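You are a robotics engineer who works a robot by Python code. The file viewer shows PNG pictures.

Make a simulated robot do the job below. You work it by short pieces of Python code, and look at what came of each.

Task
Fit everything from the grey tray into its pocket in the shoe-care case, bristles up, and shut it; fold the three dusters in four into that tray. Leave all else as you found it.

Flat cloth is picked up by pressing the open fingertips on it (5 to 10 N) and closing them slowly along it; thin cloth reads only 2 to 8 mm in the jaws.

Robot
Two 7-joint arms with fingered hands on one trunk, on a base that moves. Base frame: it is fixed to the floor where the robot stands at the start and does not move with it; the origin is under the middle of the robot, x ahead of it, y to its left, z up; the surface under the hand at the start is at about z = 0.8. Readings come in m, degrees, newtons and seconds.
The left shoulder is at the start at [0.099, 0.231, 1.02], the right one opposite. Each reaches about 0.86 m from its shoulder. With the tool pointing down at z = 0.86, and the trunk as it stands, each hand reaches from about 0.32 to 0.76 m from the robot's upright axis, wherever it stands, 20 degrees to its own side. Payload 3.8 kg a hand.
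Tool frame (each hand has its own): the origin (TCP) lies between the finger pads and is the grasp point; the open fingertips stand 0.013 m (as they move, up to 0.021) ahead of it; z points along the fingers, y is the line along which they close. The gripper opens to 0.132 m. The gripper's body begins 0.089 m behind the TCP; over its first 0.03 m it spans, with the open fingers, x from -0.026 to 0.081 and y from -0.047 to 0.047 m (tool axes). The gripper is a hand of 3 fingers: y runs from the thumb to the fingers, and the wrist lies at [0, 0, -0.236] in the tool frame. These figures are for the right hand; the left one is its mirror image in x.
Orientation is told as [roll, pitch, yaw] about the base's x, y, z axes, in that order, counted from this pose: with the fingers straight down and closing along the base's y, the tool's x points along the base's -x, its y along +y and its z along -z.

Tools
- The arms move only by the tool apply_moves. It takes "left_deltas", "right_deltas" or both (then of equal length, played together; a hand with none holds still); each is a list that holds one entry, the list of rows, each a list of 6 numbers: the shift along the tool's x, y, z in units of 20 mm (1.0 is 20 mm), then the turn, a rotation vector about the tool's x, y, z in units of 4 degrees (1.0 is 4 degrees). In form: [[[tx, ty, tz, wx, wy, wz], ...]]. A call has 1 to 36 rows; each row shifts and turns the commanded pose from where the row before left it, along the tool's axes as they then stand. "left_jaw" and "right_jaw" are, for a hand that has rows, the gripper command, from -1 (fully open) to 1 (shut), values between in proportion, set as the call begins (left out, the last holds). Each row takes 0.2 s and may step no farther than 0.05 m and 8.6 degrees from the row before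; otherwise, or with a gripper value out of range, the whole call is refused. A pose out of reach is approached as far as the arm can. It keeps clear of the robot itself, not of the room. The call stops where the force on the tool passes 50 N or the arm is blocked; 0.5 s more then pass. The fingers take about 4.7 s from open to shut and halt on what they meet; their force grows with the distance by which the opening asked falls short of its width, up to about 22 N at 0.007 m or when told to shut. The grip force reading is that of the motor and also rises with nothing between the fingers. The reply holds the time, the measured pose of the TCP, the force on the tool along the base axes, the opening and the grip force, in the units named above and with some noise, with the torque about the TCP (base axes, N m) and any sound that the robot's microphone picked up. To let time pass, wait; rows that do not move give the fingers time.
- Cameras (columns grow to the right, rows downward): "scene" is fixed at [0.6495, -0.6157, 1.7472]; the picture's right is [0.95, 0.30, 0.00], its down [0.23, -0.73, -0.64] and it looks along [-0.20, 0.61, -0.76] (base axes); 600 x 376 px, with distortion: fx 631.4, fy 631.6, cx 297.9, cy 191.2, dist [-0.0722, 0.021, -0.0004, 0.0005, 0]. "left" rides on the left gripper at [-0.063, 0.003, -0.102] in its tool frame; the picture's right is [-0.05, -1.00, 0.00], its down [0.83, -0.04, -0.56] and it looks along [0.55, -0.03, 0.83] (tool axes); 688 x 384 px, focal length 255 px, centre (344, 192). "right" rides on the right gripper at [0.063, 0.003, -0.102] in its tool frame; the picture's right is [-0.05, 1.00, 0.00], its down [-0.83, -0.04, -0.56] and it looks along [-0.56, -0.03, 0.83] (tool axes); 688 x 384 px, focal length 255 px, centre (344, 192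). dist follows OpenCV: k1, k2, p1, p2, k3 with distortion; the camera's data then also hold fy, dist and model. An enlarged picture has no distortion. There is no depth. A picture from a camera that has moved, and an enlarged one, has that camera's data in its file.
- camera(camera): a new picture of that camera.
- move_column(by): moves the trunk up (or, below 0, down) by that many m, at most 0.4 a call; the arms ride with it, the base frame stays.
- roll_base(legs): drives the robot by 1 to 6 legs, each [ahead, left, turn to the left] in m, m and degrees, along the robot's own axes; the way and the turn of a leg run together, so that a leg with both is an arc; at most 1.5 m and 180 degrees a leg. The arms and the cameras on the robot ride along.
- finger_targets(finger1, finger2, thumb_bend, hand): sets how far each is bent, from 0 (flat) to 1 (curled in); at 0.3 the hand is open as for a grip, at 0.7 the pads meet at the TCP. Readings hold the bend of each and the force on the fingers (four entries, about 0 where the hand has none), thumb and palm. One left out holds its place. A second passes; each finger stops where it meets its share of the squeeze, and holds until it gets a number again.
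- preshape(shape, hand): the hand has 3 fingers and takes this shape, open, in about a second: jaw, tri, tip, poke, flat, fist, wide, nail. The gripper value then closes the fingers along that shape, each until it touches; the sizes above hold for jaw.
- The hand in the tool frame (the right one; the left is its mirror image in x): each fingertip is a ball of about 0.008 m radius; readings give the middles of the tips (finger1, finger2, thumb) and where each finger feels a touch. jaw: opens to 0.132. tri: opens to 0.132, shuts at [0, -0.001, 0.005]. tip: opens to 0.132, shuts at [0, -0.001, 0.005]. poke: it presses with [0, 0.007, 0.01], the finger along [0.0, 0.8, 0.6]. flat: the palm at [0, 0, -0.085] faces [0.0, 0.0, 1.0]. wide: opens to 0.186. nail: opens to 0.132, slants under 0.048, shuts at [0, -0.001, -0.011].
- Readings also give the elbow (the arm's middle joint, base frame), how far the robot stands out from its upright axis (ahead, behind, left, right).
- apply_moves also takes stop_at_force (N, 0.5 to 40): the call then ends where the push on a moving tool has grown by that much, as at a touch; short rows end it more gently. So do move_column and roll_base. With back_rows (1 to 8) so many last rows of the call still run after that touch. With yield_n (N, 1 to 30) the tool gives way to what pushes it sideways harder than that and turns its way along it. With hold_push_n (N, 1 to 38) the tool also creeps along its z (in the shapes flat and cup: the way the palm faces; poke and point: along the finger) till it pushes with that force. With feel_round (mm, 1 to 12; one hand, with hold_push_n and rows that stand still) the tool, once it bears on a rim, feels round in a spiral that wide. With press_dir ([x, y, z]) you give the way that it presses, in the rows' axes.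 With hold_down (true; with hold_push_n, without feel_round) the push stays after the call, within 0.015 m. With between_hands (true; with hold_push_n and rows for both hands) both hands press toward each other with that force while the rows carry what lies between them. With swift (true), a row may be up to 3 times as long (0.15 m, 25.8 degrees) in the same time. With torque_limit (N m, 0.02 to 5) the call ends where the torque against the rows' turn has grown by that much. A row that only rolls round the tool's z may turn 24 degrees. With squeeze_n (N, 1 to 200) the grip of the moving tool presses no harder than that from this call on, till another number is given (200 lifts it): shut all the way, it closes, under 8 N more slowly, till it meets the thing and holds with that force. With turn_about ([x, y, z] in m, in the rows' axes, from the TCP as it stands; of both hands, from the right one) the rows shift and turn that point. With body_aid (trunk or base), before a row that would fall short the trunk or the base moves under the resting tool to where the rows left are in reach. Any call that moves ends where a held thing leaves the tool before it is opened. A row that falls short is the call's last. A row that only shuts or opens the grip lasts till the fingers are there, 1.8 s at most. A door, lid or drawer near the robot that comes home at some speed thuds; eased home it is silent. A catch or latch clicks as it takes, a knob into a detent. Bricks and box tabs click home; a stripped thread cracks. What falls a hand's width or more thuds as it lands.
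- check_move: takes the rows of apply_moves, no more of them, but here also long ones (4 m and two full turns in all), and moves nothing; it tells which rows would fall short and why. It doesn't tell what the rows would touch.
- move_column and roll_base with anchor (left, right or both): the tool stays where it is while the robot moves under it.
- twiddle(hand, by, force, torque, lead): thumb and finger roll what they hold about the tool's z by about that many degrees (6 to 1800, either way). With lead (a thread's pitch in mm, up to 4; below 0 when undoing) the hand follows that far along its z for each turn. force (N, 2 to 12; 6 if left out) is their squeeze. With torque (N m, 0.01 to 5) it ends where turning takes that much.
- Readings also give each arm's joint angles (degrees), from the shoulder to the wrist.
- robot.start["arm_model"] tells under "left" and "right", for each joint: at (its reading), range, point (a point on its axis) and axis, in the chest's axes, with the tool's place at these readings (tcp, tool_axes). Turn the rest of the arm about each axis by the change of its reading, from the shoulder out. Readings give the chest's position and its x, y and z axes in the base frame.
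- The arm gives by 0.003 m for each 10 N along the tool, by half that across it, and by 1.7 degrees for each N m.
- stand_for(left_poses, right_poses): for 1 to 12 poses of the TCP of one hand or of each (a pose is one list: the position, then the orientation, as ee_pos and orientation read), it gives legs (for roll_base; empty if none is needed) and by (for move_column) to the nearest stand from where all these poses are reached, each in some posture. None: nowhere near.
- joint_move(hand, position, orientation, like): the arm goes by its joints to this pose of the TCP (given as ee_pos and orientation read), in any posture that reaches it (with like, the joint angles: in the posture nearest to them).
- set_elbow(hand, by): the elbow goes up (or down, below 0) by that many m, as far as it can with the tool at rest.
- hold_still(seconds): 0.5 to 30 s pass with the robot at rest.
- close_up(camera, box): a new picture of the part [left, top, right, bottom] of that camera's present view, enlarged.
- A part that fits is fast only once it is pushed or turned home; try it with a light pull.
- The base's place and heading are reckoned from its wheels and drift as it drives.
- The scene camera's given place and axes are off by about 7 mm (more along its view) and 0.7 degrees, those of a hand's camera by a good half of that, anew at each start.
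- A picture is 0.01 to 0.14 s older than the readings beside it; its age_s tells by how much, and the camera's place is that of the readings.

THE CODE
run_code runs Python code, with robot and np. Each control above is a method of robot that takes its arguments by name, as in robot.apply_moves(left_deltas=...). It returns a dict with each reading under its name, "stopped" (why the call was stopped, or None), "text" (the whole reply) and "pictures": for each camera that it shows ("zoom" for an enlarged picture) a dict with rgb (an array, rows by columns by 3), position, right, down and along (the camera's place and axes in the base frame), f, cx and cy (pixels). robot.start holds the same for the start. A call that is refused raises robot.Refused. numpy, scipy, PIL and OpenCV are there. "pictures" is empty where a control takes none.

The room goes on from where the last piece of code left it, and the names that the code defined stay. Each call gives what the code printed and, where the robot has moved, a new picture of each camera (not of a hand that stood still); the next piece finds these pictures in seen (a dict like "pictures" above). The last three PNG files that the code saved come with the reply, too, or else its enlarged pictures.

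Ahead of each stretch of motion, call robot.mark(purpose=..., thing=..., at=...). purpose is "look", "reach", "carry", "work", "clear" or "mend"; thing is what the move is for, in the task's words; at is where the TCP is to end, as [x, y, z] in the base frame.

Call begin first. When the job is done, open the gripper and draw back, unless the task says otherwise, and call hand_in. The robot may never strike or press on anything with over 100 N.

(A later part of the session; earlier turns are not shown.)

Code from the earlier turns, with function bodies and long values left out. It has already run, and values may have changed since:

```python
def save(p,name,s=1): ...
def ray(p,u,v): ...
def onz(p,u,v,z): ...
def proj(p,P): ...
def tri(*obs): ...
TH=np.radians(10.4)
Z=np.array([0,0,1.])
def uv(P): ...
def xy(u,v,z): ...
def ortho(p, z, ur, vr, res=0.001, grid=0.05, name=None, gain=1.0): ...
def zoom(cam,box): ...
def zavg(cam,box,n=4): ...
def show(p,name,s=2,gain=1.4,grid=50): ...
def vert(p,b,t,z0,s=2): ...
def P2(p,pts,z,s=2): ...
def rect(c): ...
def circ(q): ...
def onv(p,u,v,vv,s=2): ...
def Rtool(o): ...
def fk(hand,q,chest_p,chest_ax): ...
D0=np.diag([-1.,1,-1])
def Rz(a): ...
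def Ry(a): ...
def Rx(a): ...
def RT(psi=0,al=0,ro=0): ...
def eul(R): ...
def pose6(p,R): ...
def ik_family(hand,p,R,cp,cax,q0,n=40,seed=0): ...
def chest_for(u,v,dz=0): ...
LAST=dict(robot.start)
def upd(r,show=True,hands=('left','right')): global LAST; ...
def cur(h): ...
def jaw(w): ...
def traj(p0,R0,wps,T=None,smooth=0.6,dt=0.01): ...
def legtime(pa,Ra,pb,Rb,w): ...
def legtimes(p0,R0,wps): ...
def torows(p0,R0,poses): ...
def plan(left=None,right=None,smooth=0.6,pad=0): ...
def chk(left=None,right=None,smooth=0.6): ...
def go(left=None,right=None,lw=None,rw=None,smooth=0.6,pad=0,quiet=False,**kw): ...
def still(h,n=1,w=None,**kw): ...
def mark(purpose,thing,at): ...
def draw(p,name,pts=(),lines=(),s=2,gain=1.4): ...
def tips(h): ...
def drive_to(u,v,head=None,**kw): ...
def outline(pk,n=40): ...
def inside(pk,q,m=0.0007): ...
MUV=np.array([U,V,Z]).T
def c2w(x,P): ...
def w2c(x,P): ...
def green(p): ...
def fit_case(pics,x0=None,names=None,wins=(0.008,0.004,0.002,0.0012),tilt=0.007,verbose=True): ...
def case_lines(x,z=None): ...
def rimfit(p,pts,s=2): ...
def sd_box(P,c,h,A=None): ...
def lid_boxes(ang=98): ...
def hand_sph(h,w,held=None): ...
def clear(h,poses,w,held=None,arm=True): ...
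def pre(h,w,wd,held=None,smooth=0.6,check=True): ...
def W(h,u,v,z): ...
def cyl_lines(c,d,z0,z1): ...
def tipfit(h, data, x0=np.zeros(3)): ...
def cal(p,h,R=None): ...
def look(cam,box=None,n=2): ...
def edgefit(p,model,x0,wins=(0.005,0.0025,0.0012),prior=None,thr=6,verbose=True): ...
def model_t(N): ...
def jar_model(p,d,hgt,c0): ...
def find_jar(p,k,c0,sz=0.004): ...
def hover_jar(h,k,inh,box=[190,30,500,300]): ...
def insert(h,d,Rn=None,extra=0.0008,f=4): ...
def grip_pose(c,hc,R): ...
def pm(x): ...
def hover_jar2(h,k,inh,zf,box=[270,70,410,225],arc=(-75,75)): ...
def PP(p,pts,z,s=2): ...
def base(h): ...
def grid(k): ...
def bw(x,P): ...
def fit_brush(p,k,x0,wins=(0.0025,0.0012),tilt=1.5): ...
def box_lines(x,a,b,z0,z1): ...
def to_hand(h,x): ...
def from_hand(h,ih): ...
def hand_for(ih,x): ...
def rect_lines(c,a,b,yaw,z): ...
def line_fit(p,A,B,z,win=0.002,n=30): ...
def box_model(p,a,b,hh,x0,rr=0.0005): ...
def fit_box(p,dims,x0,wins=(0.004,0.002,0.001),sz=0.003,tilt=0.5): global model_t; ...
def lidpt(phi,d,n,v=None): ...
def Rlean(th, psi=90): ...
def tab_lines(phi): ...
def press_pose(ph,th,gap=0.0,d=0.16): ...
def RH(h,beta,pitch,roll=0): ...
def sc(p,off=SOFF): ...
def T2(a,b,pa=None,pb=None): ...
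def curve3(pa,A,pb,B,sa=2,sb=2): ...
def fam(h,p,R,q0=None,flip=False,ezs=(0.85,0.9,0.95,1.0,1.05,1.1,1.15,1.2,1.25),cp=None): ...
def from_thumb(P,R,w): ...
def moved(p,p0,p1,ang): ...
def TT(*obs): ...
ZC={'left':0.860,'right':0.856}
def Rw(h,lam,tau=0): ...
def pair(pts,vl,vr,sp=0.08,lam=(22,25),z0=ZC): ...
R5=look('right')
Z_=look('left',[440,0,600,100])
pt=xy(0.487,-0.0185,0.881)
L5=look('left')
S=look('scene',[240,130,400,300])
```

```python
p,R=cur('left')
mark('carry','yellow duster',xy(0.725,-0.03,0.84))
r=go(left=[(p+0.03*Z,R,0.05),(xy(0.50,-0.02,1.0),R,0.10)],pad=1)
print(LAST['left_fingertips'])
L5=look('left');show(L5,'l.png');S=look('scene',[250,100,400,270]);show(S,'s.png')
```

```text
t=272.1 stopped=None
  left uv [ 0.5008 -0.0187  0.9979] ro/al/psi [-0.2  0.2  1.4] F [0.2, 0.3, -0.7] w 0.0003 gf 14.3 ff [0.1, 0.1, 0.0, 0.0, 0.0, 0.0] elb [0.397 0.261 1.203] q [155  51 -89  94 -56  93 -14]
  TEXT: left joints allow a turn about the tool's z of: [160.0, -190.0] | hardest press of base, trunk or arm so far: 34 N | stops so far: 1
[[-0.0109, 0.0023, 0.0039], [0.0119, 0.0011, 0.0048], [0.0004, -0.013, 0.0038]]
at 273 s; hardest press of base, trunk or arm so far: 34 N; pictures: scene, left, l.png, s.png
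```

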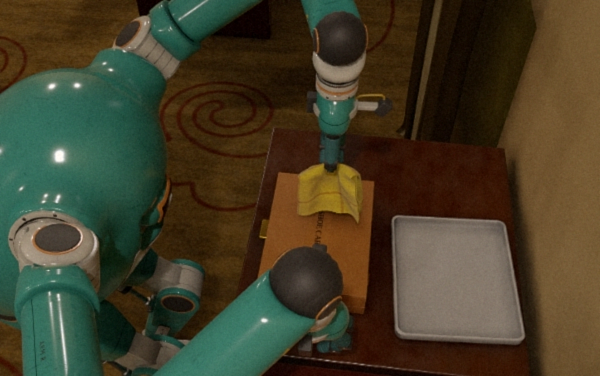

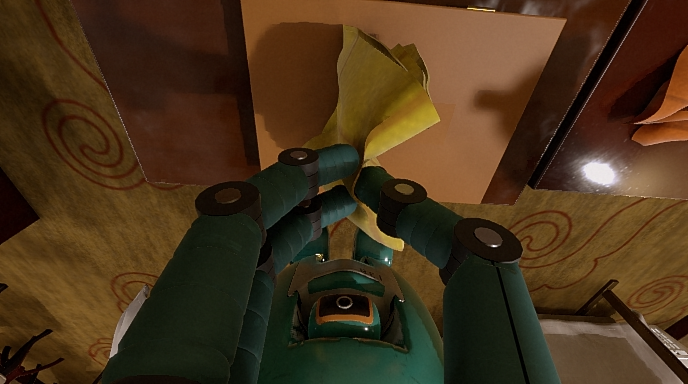

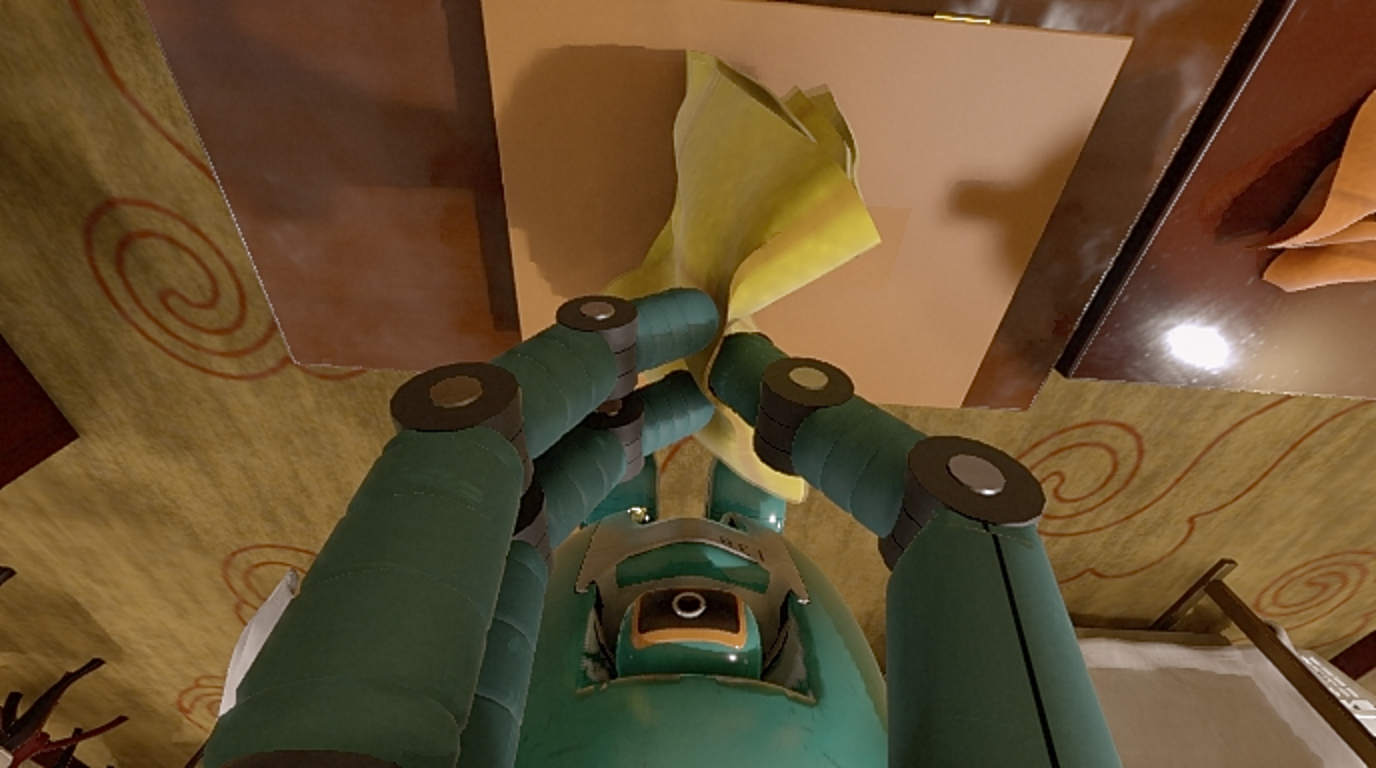

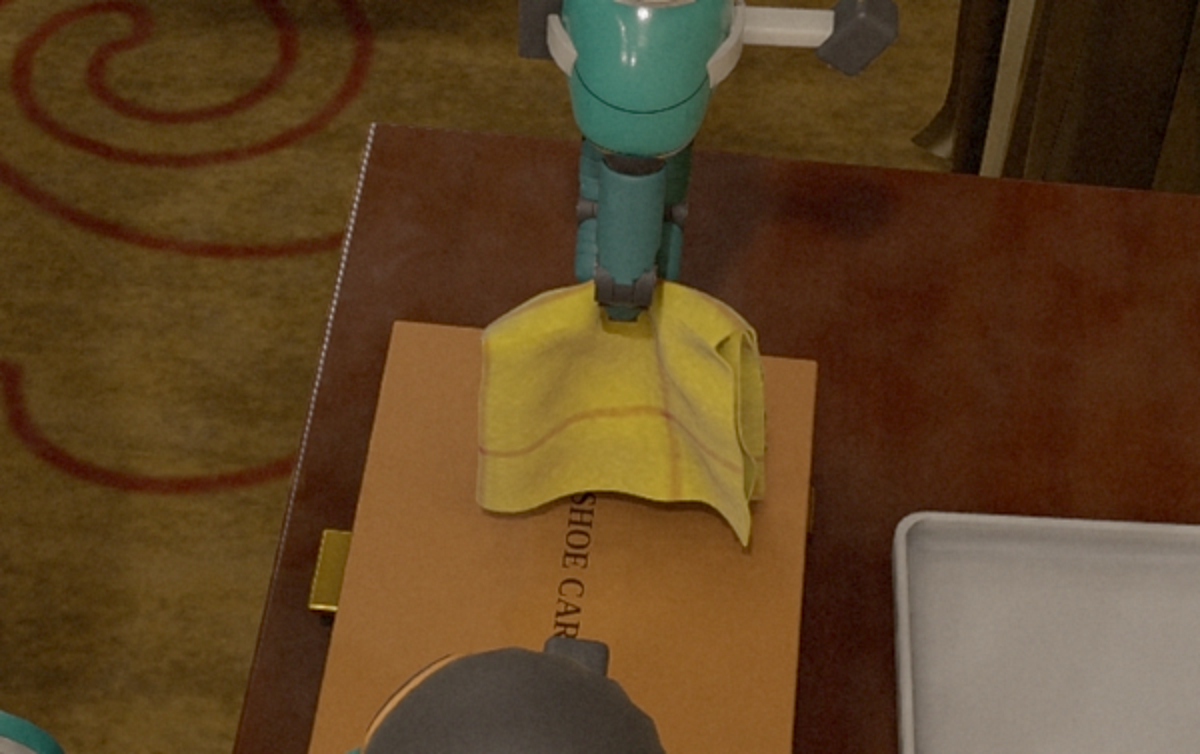

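```python
Sx=look('scene');SL=sc(Sx,off=(0.010,-0.003,0.005))
print(P2(SL,[(785,430),(1012,438),(1052,690),(790,678)],0.822))
def Rl_(lean,psi=0): return Rz(np.degrees(TH)+psi)@Rx(-lean)@D0
print(Rl_(30)[:,2]@MUV)
ZF=0.809
def lay_path(uc,vend,zf,psi=-2):
    v0=vend-0.098
    pts=[(v0+0.008,0.135,38,0.12),(v0+0.008,0.110,38,0.05),(v0+0.028,0.096,37,0.05),(v0+0.058,0.071,35,0.05),(v0+0.085,0.046,32,0.05),(vend,0.031,30,0.04)]
    return [(xy(uc,v_,zf+h_),Rl_(l_,psi),s_) for v_,h_,l_,s_ in pts]
wl=[(xy(0.60,-0.07,1.0),Rl_(18,0),0.12)]+lay_path(0.722,-0.047,ZF)
cm=chk(left=wl)
```

```text
[[ 0.6208  0.0167  0.822 ]
 [ 0.8328  0.034   0.822 ]
 [ 0.8448 -0.2236  0.822 ]
 [ 0.6334 -0.238   0.822 ]]
[ 0.    -0.5   -0.866]
29 rows: every row is in reach
left fingertips at the last pose, as now bent (base frame): [[0.73, 0.085, 0.836], [0.707, 0.08, 0.836], [0.72, 0.071, 0.844]]
at 273 s; hardest press of base, trunk or arm so far: 34 N; pictures: scene
```

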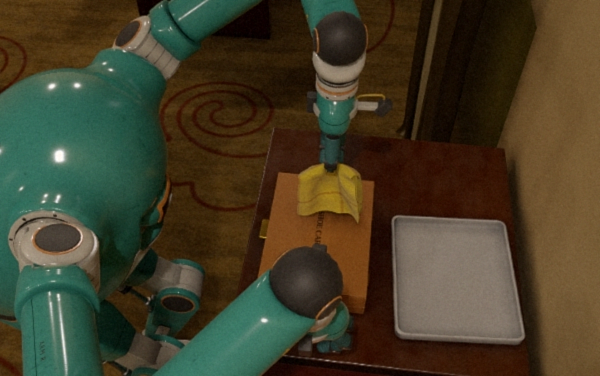

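```python
wl=[(xy(0.60,-0.075,1.0),Rl_(18,2),0.12)]+lay_path(0.727,-0.056,ZF,psi=3)
cm=chk(left=wl)
if 'every row' in cm['text']:
    mark('carry','yellow duster',wl[-1][0])
    r=go(left=wl[:2],pad=1)
    L5=look('left');show(L5,'l.png');S=look('scene',[370,150,540,350]);show(S,'s.png')
```

```text
30 rows: every row is in reach
left fingertips at the last pose, as now bent (base frame): [[0.737, 0.079, 0.836], [0.714, 0.072, 0.836], [0.729, 0.063, 0.844]]
t=275.9 stopped=None
  left uv [ 0.7267 -0.1469  0.944 ] ro/al/psi [-37.8  -0.1   2.9] F [-0.2, 0.3, -0.3] w 0.0003 gf 15.2 ff [0.1, 0.0, 0.1, 0.0, 0.1, 0.0] elb [0.453 0.123 1.077] q [134  23 -78  24 -53  78 -57]
  TEXT: left joints allow a turn about the tool's z of: [110.0, -230.0] | hardest press of base, trunk or arm so far: 34 N | stops so far: 1
at 277 s; hardest press of base, trunk or arm so far: 34 N; pictures: scene, left, l.png, s.png
```

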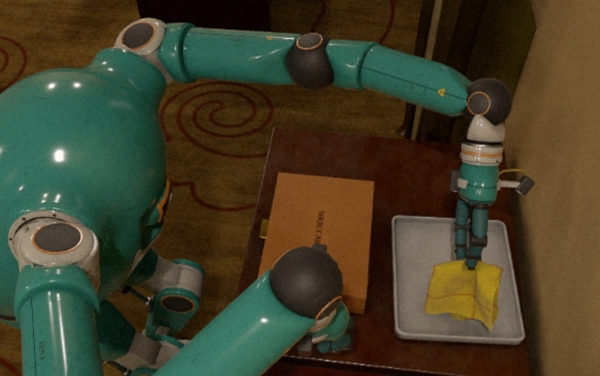

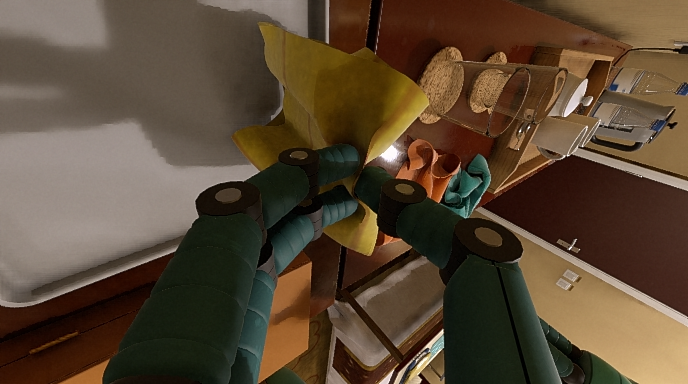

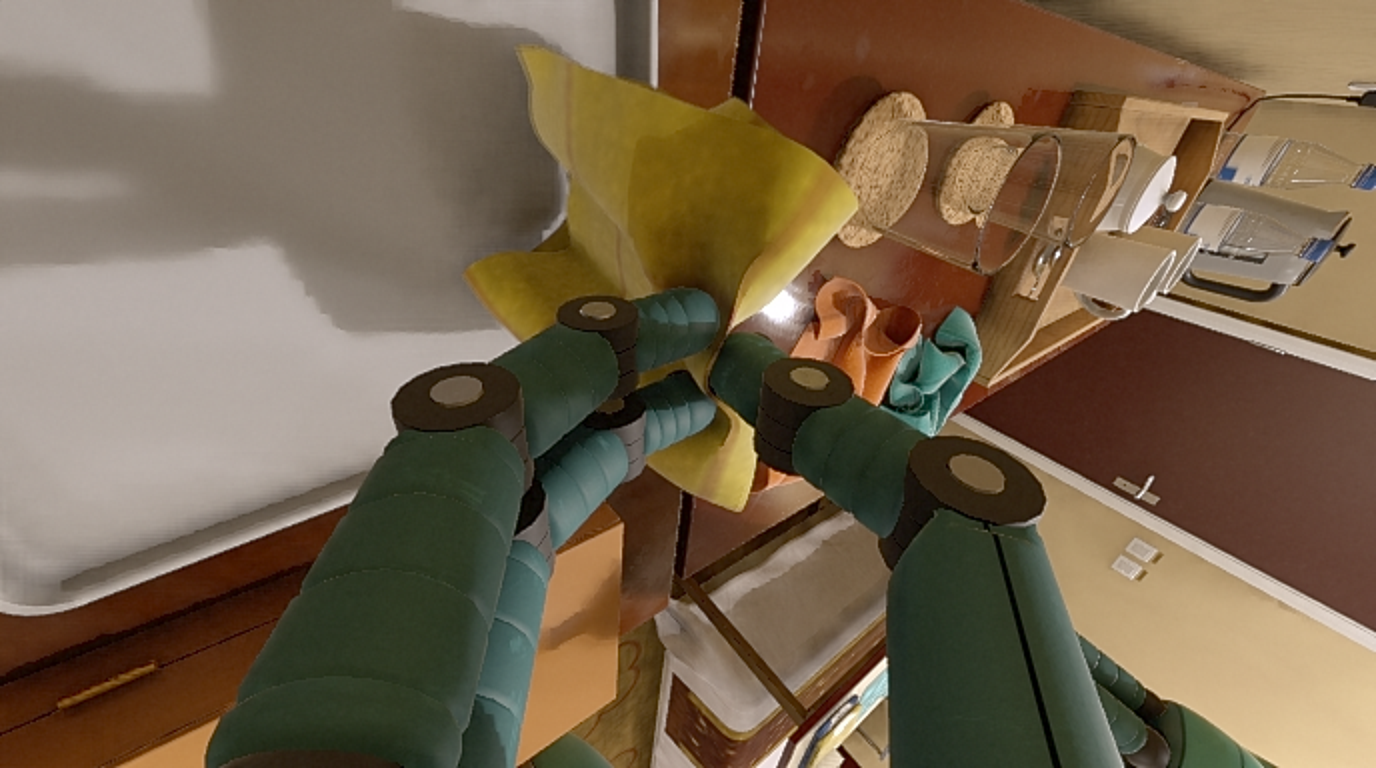

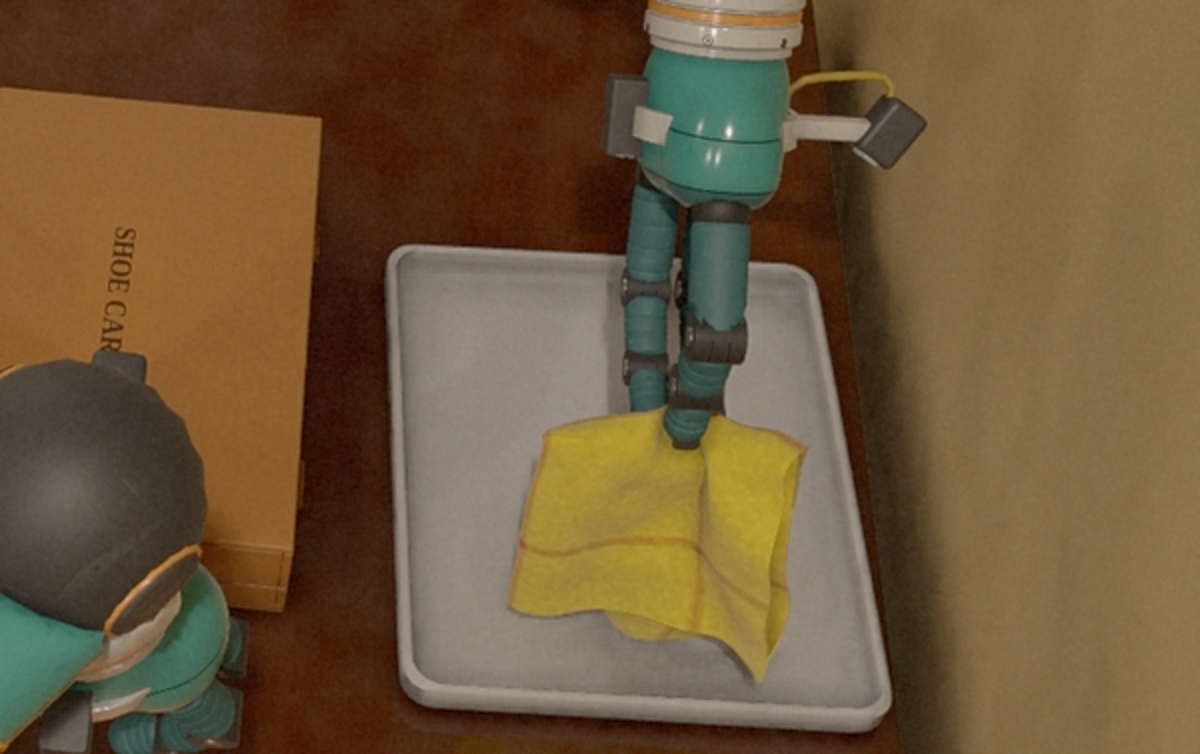

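```python
p,R=cur('left');pc=p+0.004*R[:,2]
def on_sphere(P,px,c,rad,s=2):
    o,d=ray(P,px[0]/s,px[1]/s);b=(c-o)@d;q=rad**2-(np.linalg.norm(c-o)**2-b*b)
    return o+d*(b+np.sqrt(max(q,0)))
for px in ((520,48),(467,272)):
    print(px,[np.round(uv(on_sphere(L5,px,pc,rad)),3).tolist() for rad in (0.11,0.12)])
SL=sc(S,off=(0.010,-0.003,0.005))
for px,rad in (((510,606),0.12),((760,682),0.12),((640,638),0.105)):
    print(px,np.round(uv(on_sphere(SL,px,pc,rad)),3))
```

```text
(520, 48) [[0.788, -0.152, 0.849], [0.788, -0.157, 0.838]]
(467, 272) [[0.717, -0.133, 0.833], [0.713, -0.136, 0.822]]
(510, 606) [ 0.677 -0.194  0.841]
(760, 682) [ 0.775 -0.233  0.87 ]
(640, 638) [ 0.73  -0.211  0.856]
at 277 s; hardest press of base, trunk or arm so far: 34 N; pictures: none, as the robot has not moved
```

```python
wl=[(xy(0.703,-0.153,0.940),Rl_(36,3),0.05),(xy(0.711,-0.149,0.923),Rl_(35,3),0.04),(xy(0.730,-0.132,0.911),Rl_(34,3),0.04)]
cm=chk(left=wl)
if 'every row' in cm['text']:
    r=go(left=wl)
    L5=look('left');show(L5,'l.png');S=look('scene',[370,150,540,350]);show(S,'s.png')
```

```text
12 rows: every row is in reach
left fingertips at the last pose, as now bent (base frame): [[0.754, 0.005, 0.907], [0.731, -0.003, 0.908], [0.745, -0.01, 0.916]]
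t=279.5 stopped=None
  left uv [ 0.73   -0.1313  0.9118] ro/al/psi [-34.2   0.1   3.1] F [-0.2, 0.1, -0.2] w 0.0003 gf 15.2 ff [0.1, 0.1, 0.0, 0.1, 0.0, 0.0] elb [0.456 0.132 1.066] q [132  24 -79  26 -55  78 -56]
  TEXT: left joints allow a turn about the tool's z of: [110.0, -230.0] | hardest press of base, trunk or arm so far: 34 N | stops so far: 1
at 280 s; hardest press of base, trunk or arm so far: 34 N; pictures: scene, left, l.png, s.png
```

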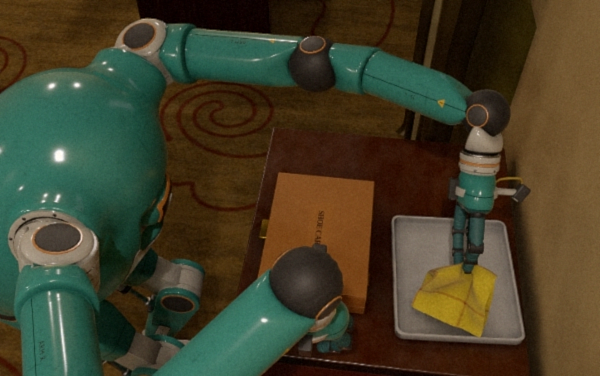

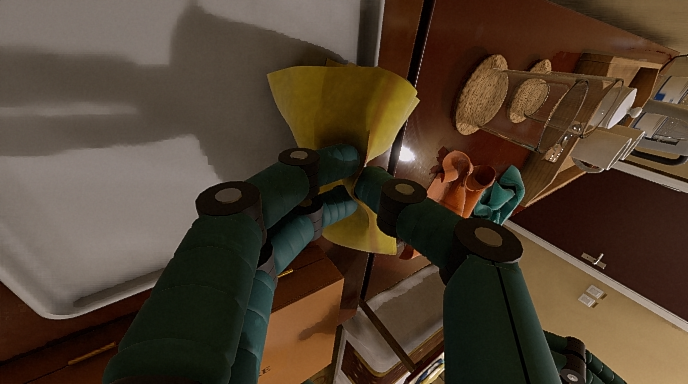

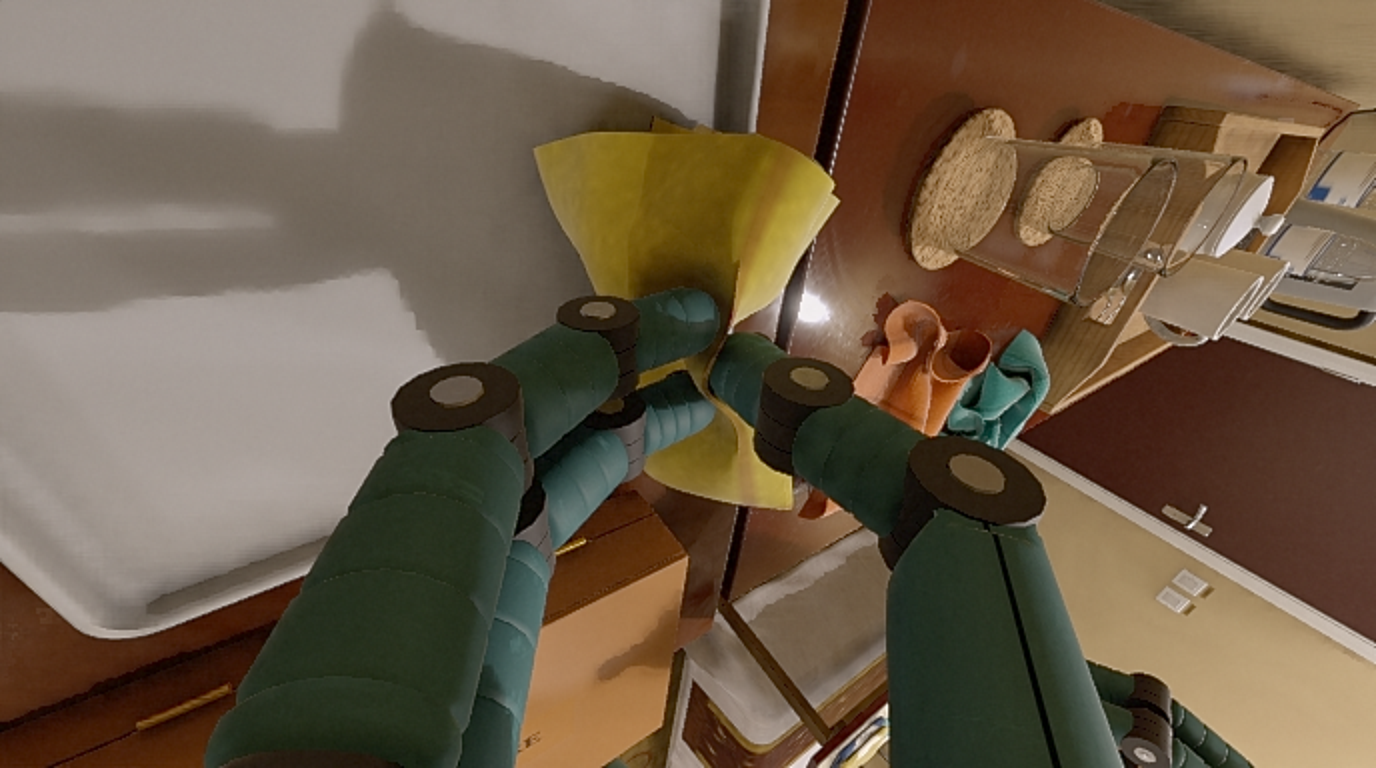

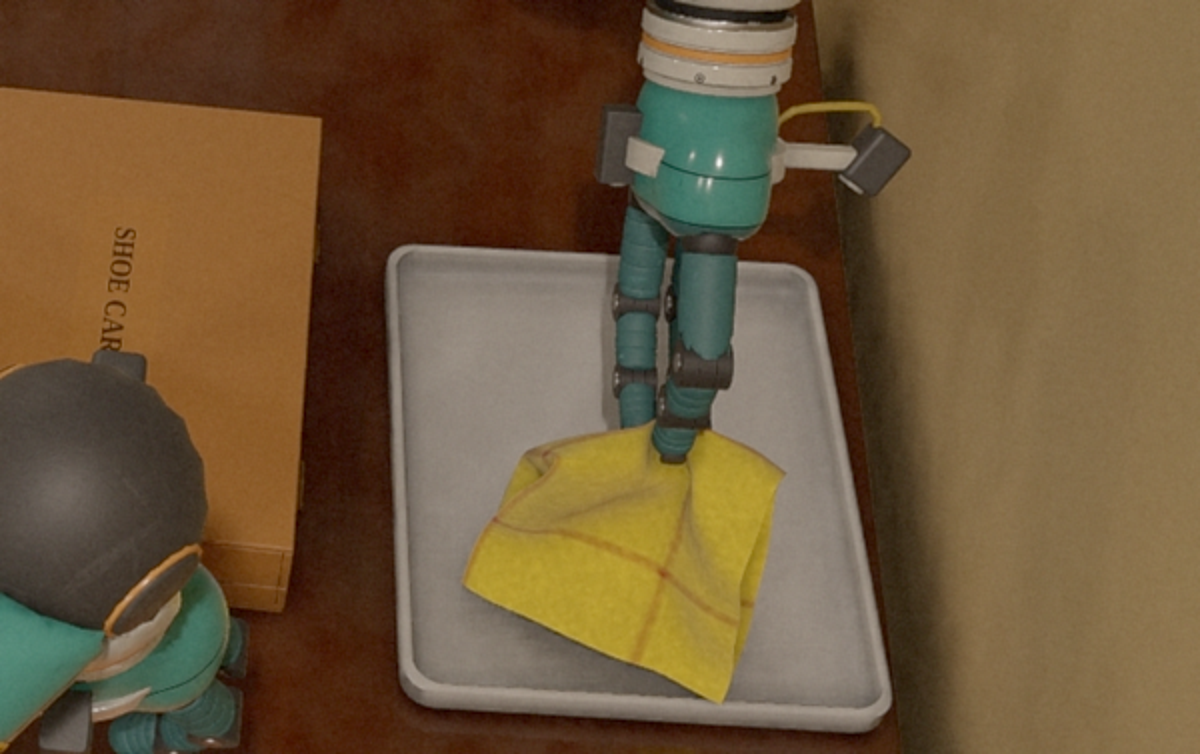

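```python
wl=[(xy(0.724,-0.105,0.908),Rl_(34,3),0.05),(xy(0.722,-0.085,0.895),Rl_(33,3),0.05)]
r=go(left=wl)
L5=look('left');show(L5,'l.png');S=look('scene',[370,150,540,350]);show(S,'s.png')
```

```text
t=282.0 stopped=None
  left uv [ 0.7217 -0.0856  0.8949] ro/al/psi [-33.1   0.    2.8] F [-0.1, 0.2, -0.2] w 0.0003 gf 14.5 ff [0.0, 0.0, 0.0, 0.0, 0.0, 0.0] elb [0.463 0.2   1.063] q [128  36 -80  44 -56  74 -52]
  TEXT: left joints allow a turn about the tool's z of: [120.0, -240.0] | hardest press of base, trunk or arm so far: 34 N | stops so far: 1
at 282 s; hardest press of base, trunk or arm so far: 34 N; pictures: scene, left, l.png, s.png
```

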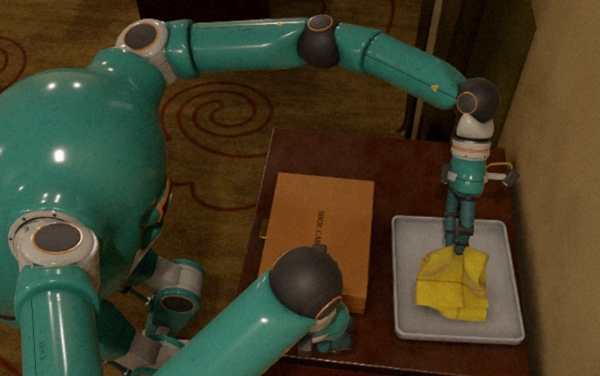

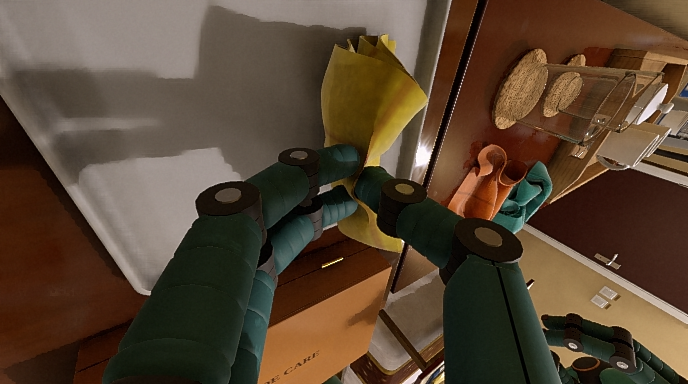

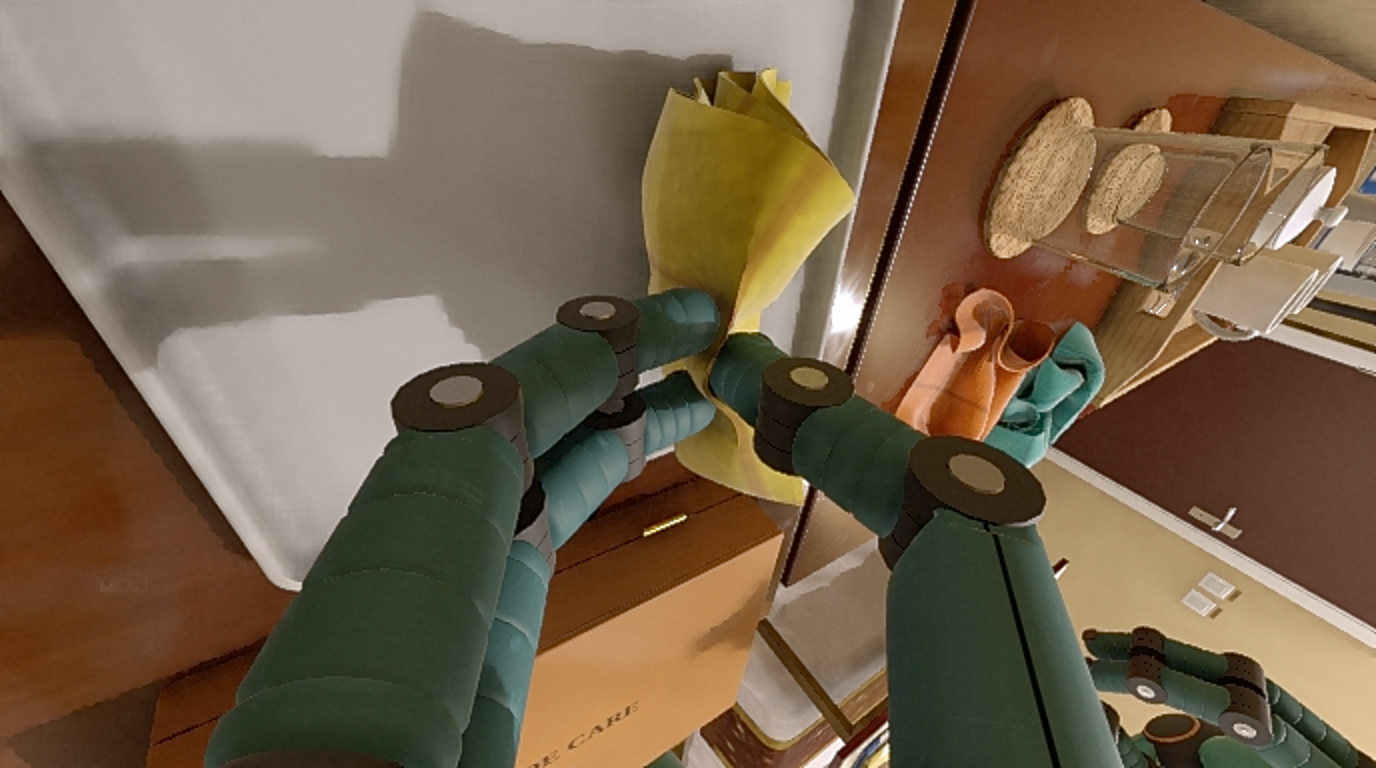

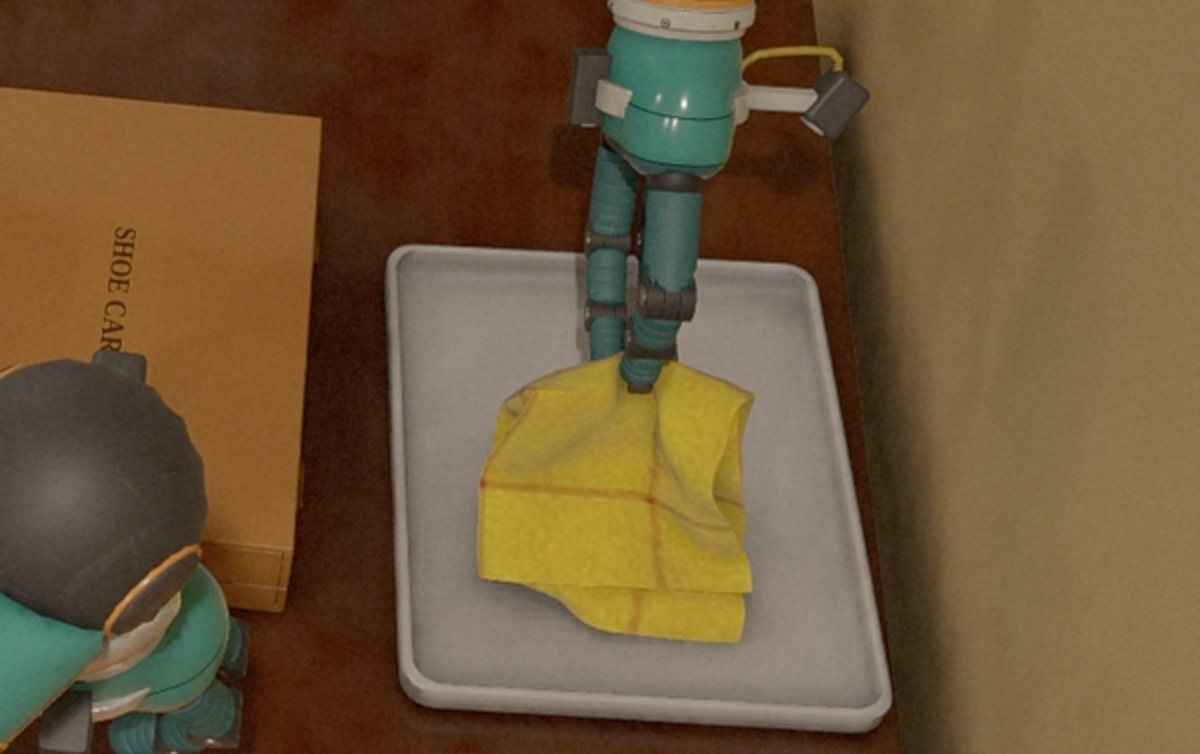

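```python
wl=[(xy(0.722,-0.064,0.872),Rl_(32,3),0.05),(xy(0.723,-0.049,0.841),Rl_(30,3),0.04)]
r=go(left=wl)
L5=look('left');show(L5,'l.png');S=look('scene',[370,150,540,350]);show(S,'s.png')
```

```text
t=284.4 stopped=None
  left uv [ 0.7238 -0.0482  0.8419] ro/al/psi [-29.8  -0.2   3.4] F [-0.1, 0.3, -0.1] w 0.0003 gf 14.8 ff [0.0, 0.1, 0.0, 0.0, 0.0, 0.0] elb [0.463 0.227 1.047] q [125  40 -84  50 -57  70 -53]
  TEXT: left joints allow a turn about the tool's z of: [120.0, -240.0] | hardest press of base, trunk or arm so far: 34 N | stops so far: 1
at 284 s; hardest press of base, trunk or arm so far: 34 N; pictures: scene, left, l.png, s.png
```

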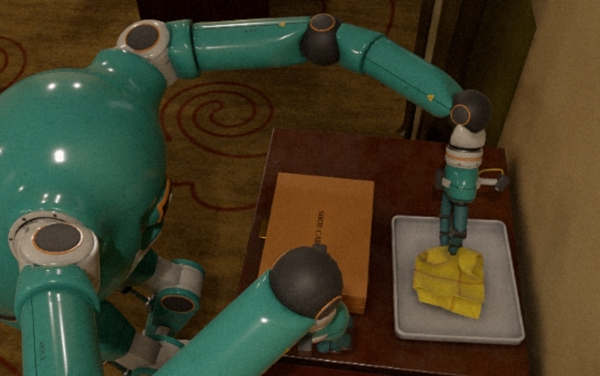

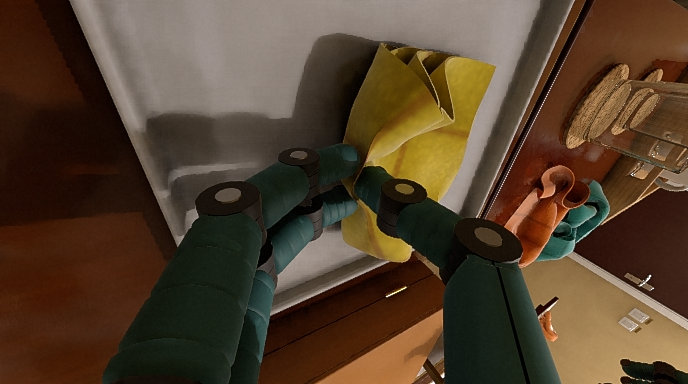

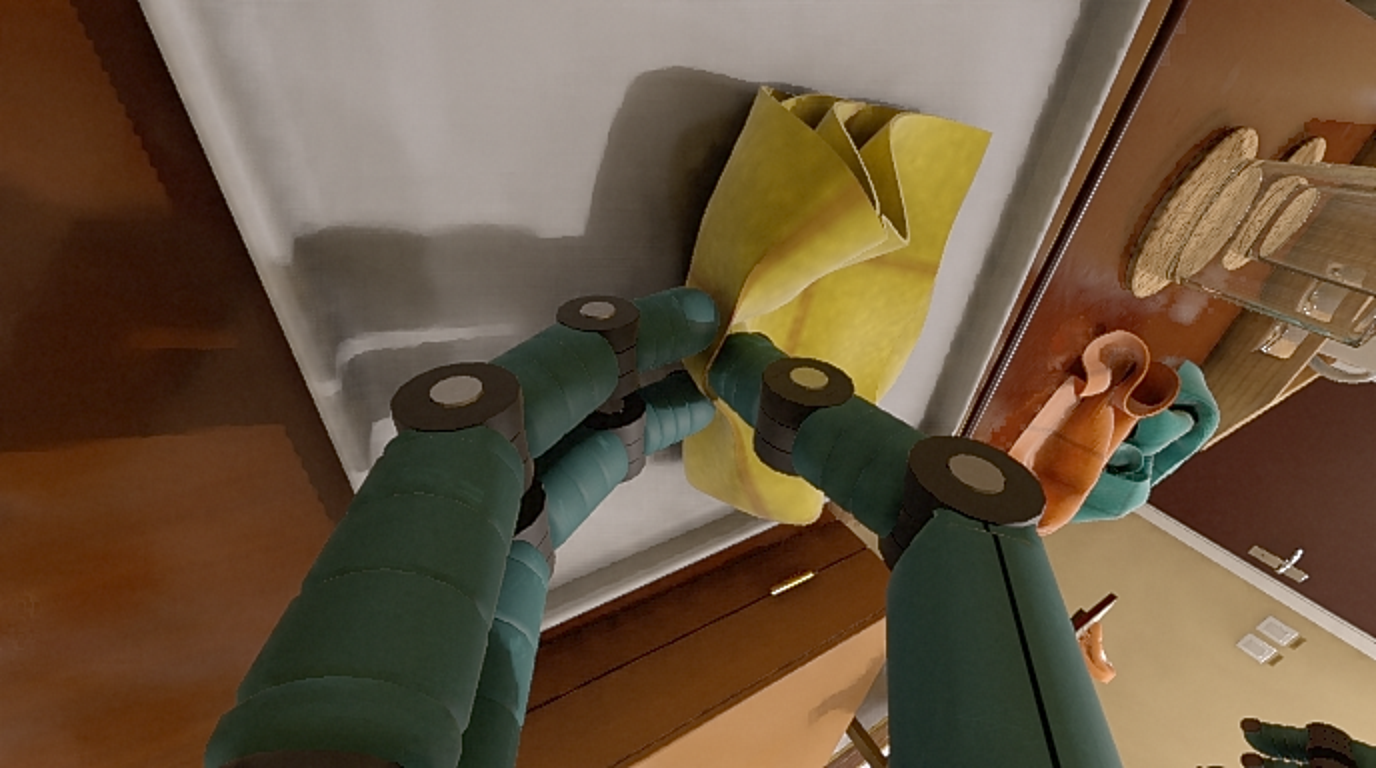

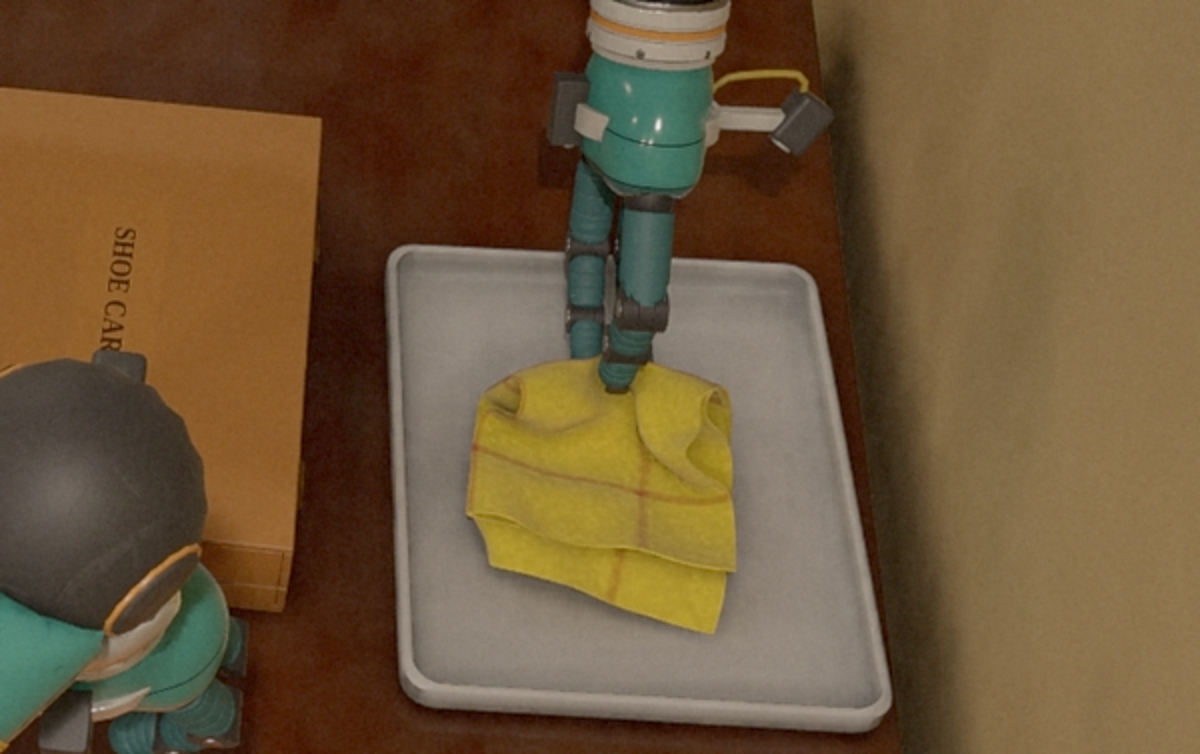

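```python
SL=sc(S,off=(0.010,-0.003,0.005))
print('lower',P2(SL,[(490,565),(612,600),(714,632)],0.812))
print('top',P2(SL,[(467,515),(642,548),(735,571),(642,493),(472,450)],0.82))
Z1=look('scene',[430,230,500,330],n=3);show(Z1,'z1.png',gain=1.2)
Z2=look('left',[330,20,520,200],n=2);show(Z2,'z2.png',gain=1.4)
```

```text
lower [[ 0.6728 -0.1568  0.812 ]
 [ 0.7275 -0.168   0.812 ]
 [ 0.7723 -0.1785  0.812 ]]
top [[ 0.661  -0.1366  0.82  ]
 [ 0.7402 -0.144   0.82  ]
 [ 0.7815 -0.1507  0.82  ]
 [ 0.7413 -0.1144  0.82  ]
 [ 0.663  -0.1007  0.82  ]]
at 284 s; hardest press of base, trunk or arm so far: 34 N; pictures: z1.png, z2.png
```

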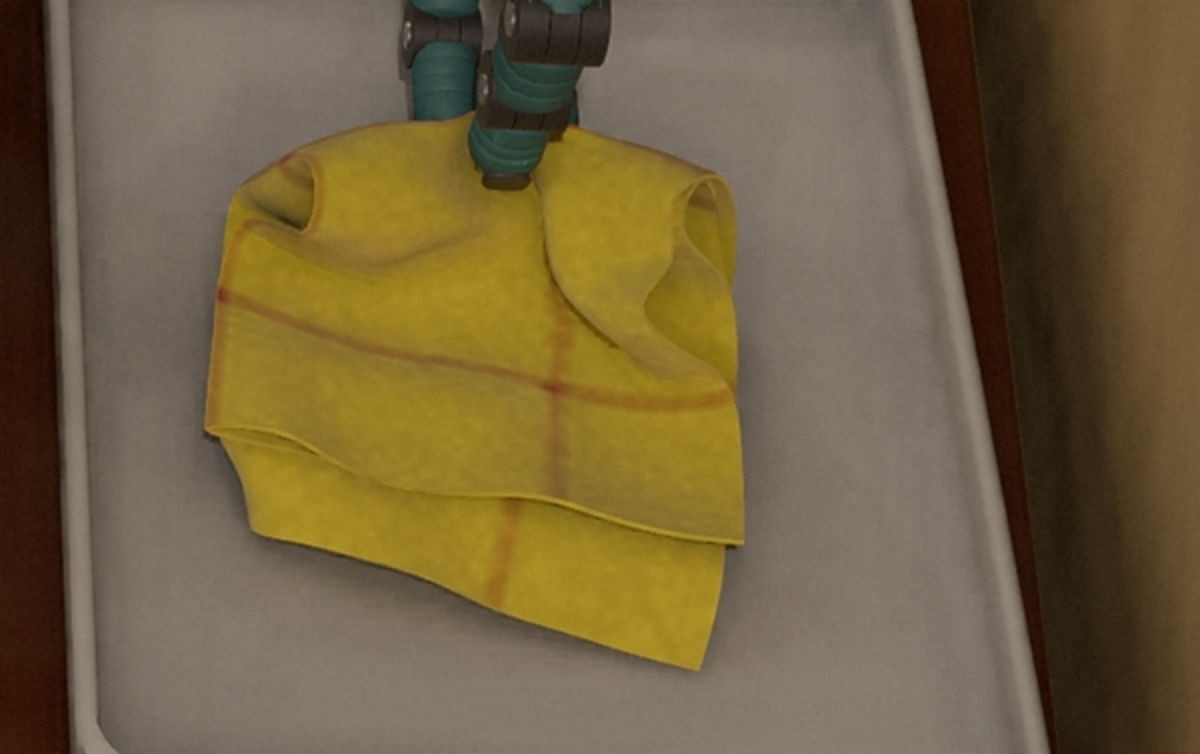

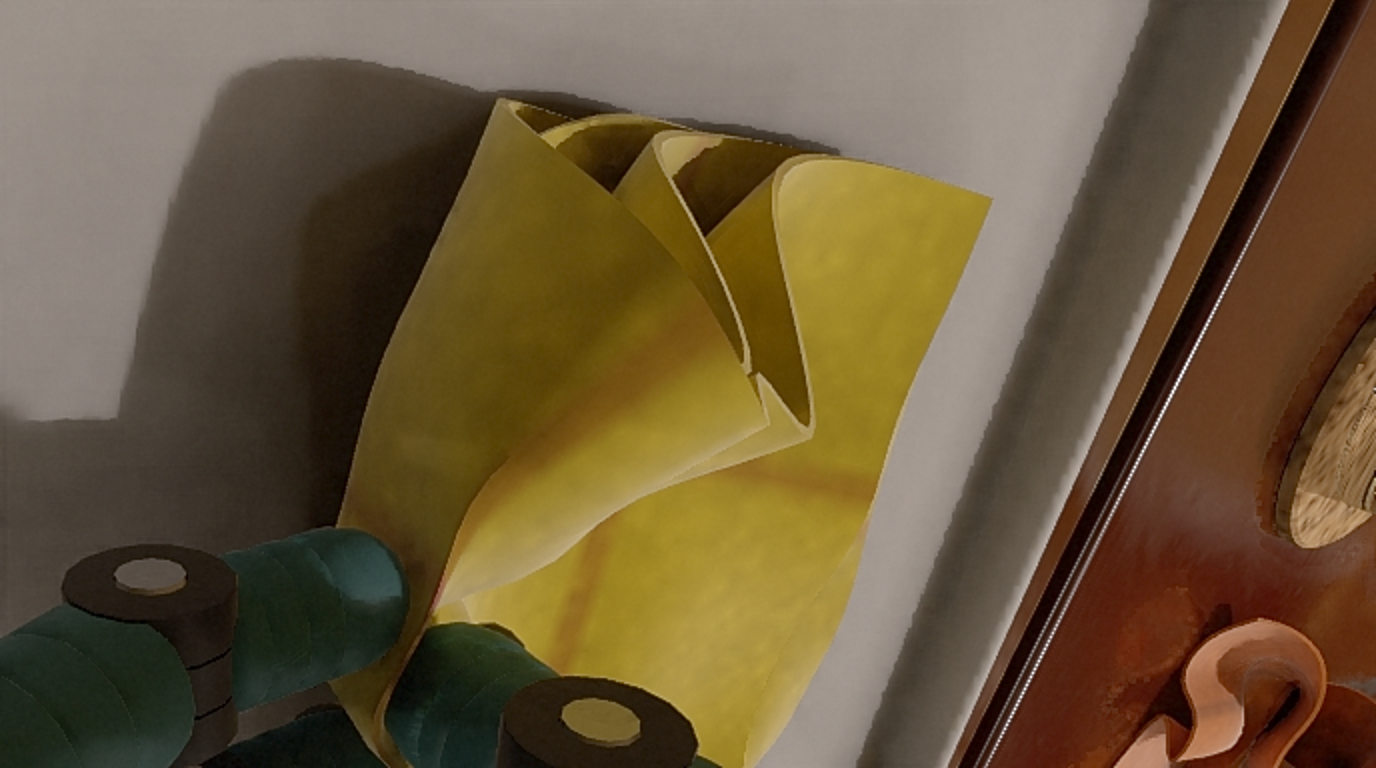

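```python
p,R=cur('left')
mark('clear','yellow duster',p+xy(0,0.04,0.06))
r=still('left',1,w=0.014)
r=go(left=[(p+xy(0,0.022,0.006),R,0.05),(p+xy(-0.005,0.04,0.06),Rl_(20,3),0.08)],pad=2)
L5=look('left');show(L5,'l.png');Z1=look('scene',[420,220,510,340],n=3);show(Z1,'z1.png',gain=1.2)
```

```text
t=285.4 stopped=None
  left uv [ 0.7236 -0.0484  0.8418] ro/al/psi [-29.8  -0.2   3.4] F [-0.1, 0.1, -0.2] w 0.0143 gf 0.1 ff [0.0, 0.0, 0.1, 0.0, 0.1, 0.1] elb [0.463 0.227 1.047] q [125  40 -84  50 -57  70 -53]
  TEXT: left joints allow a turn about the tool's z of: [120.0, -240.0] | hardest press of base, trunk or arm so far: 34 N | stops so far: 1
t=287.7 stopped=None
  left uv [ 0.719  -0.0085  0.9013] ro/al/psi [-20.2   0.    3.1] F [-0.4, 0.3, -0.3] w 0.0144 gf 0.0 ff [0.1, 0.0, 0.0, 0.0, 0.0, 0.0] elb [0.456 0.218 1.089] q [133  40 -87  46 -59  83 -52]
  TEXT: left joints allow a turn about the tool's z of: [120.0, -240.0] | hardest press of base, trunk or arm so far: 34 N | stops so far: 1
at 288 s; hardest press of base, trunk or arm so far: 34 N; pictures: scene, left, l.png, z1.png
```

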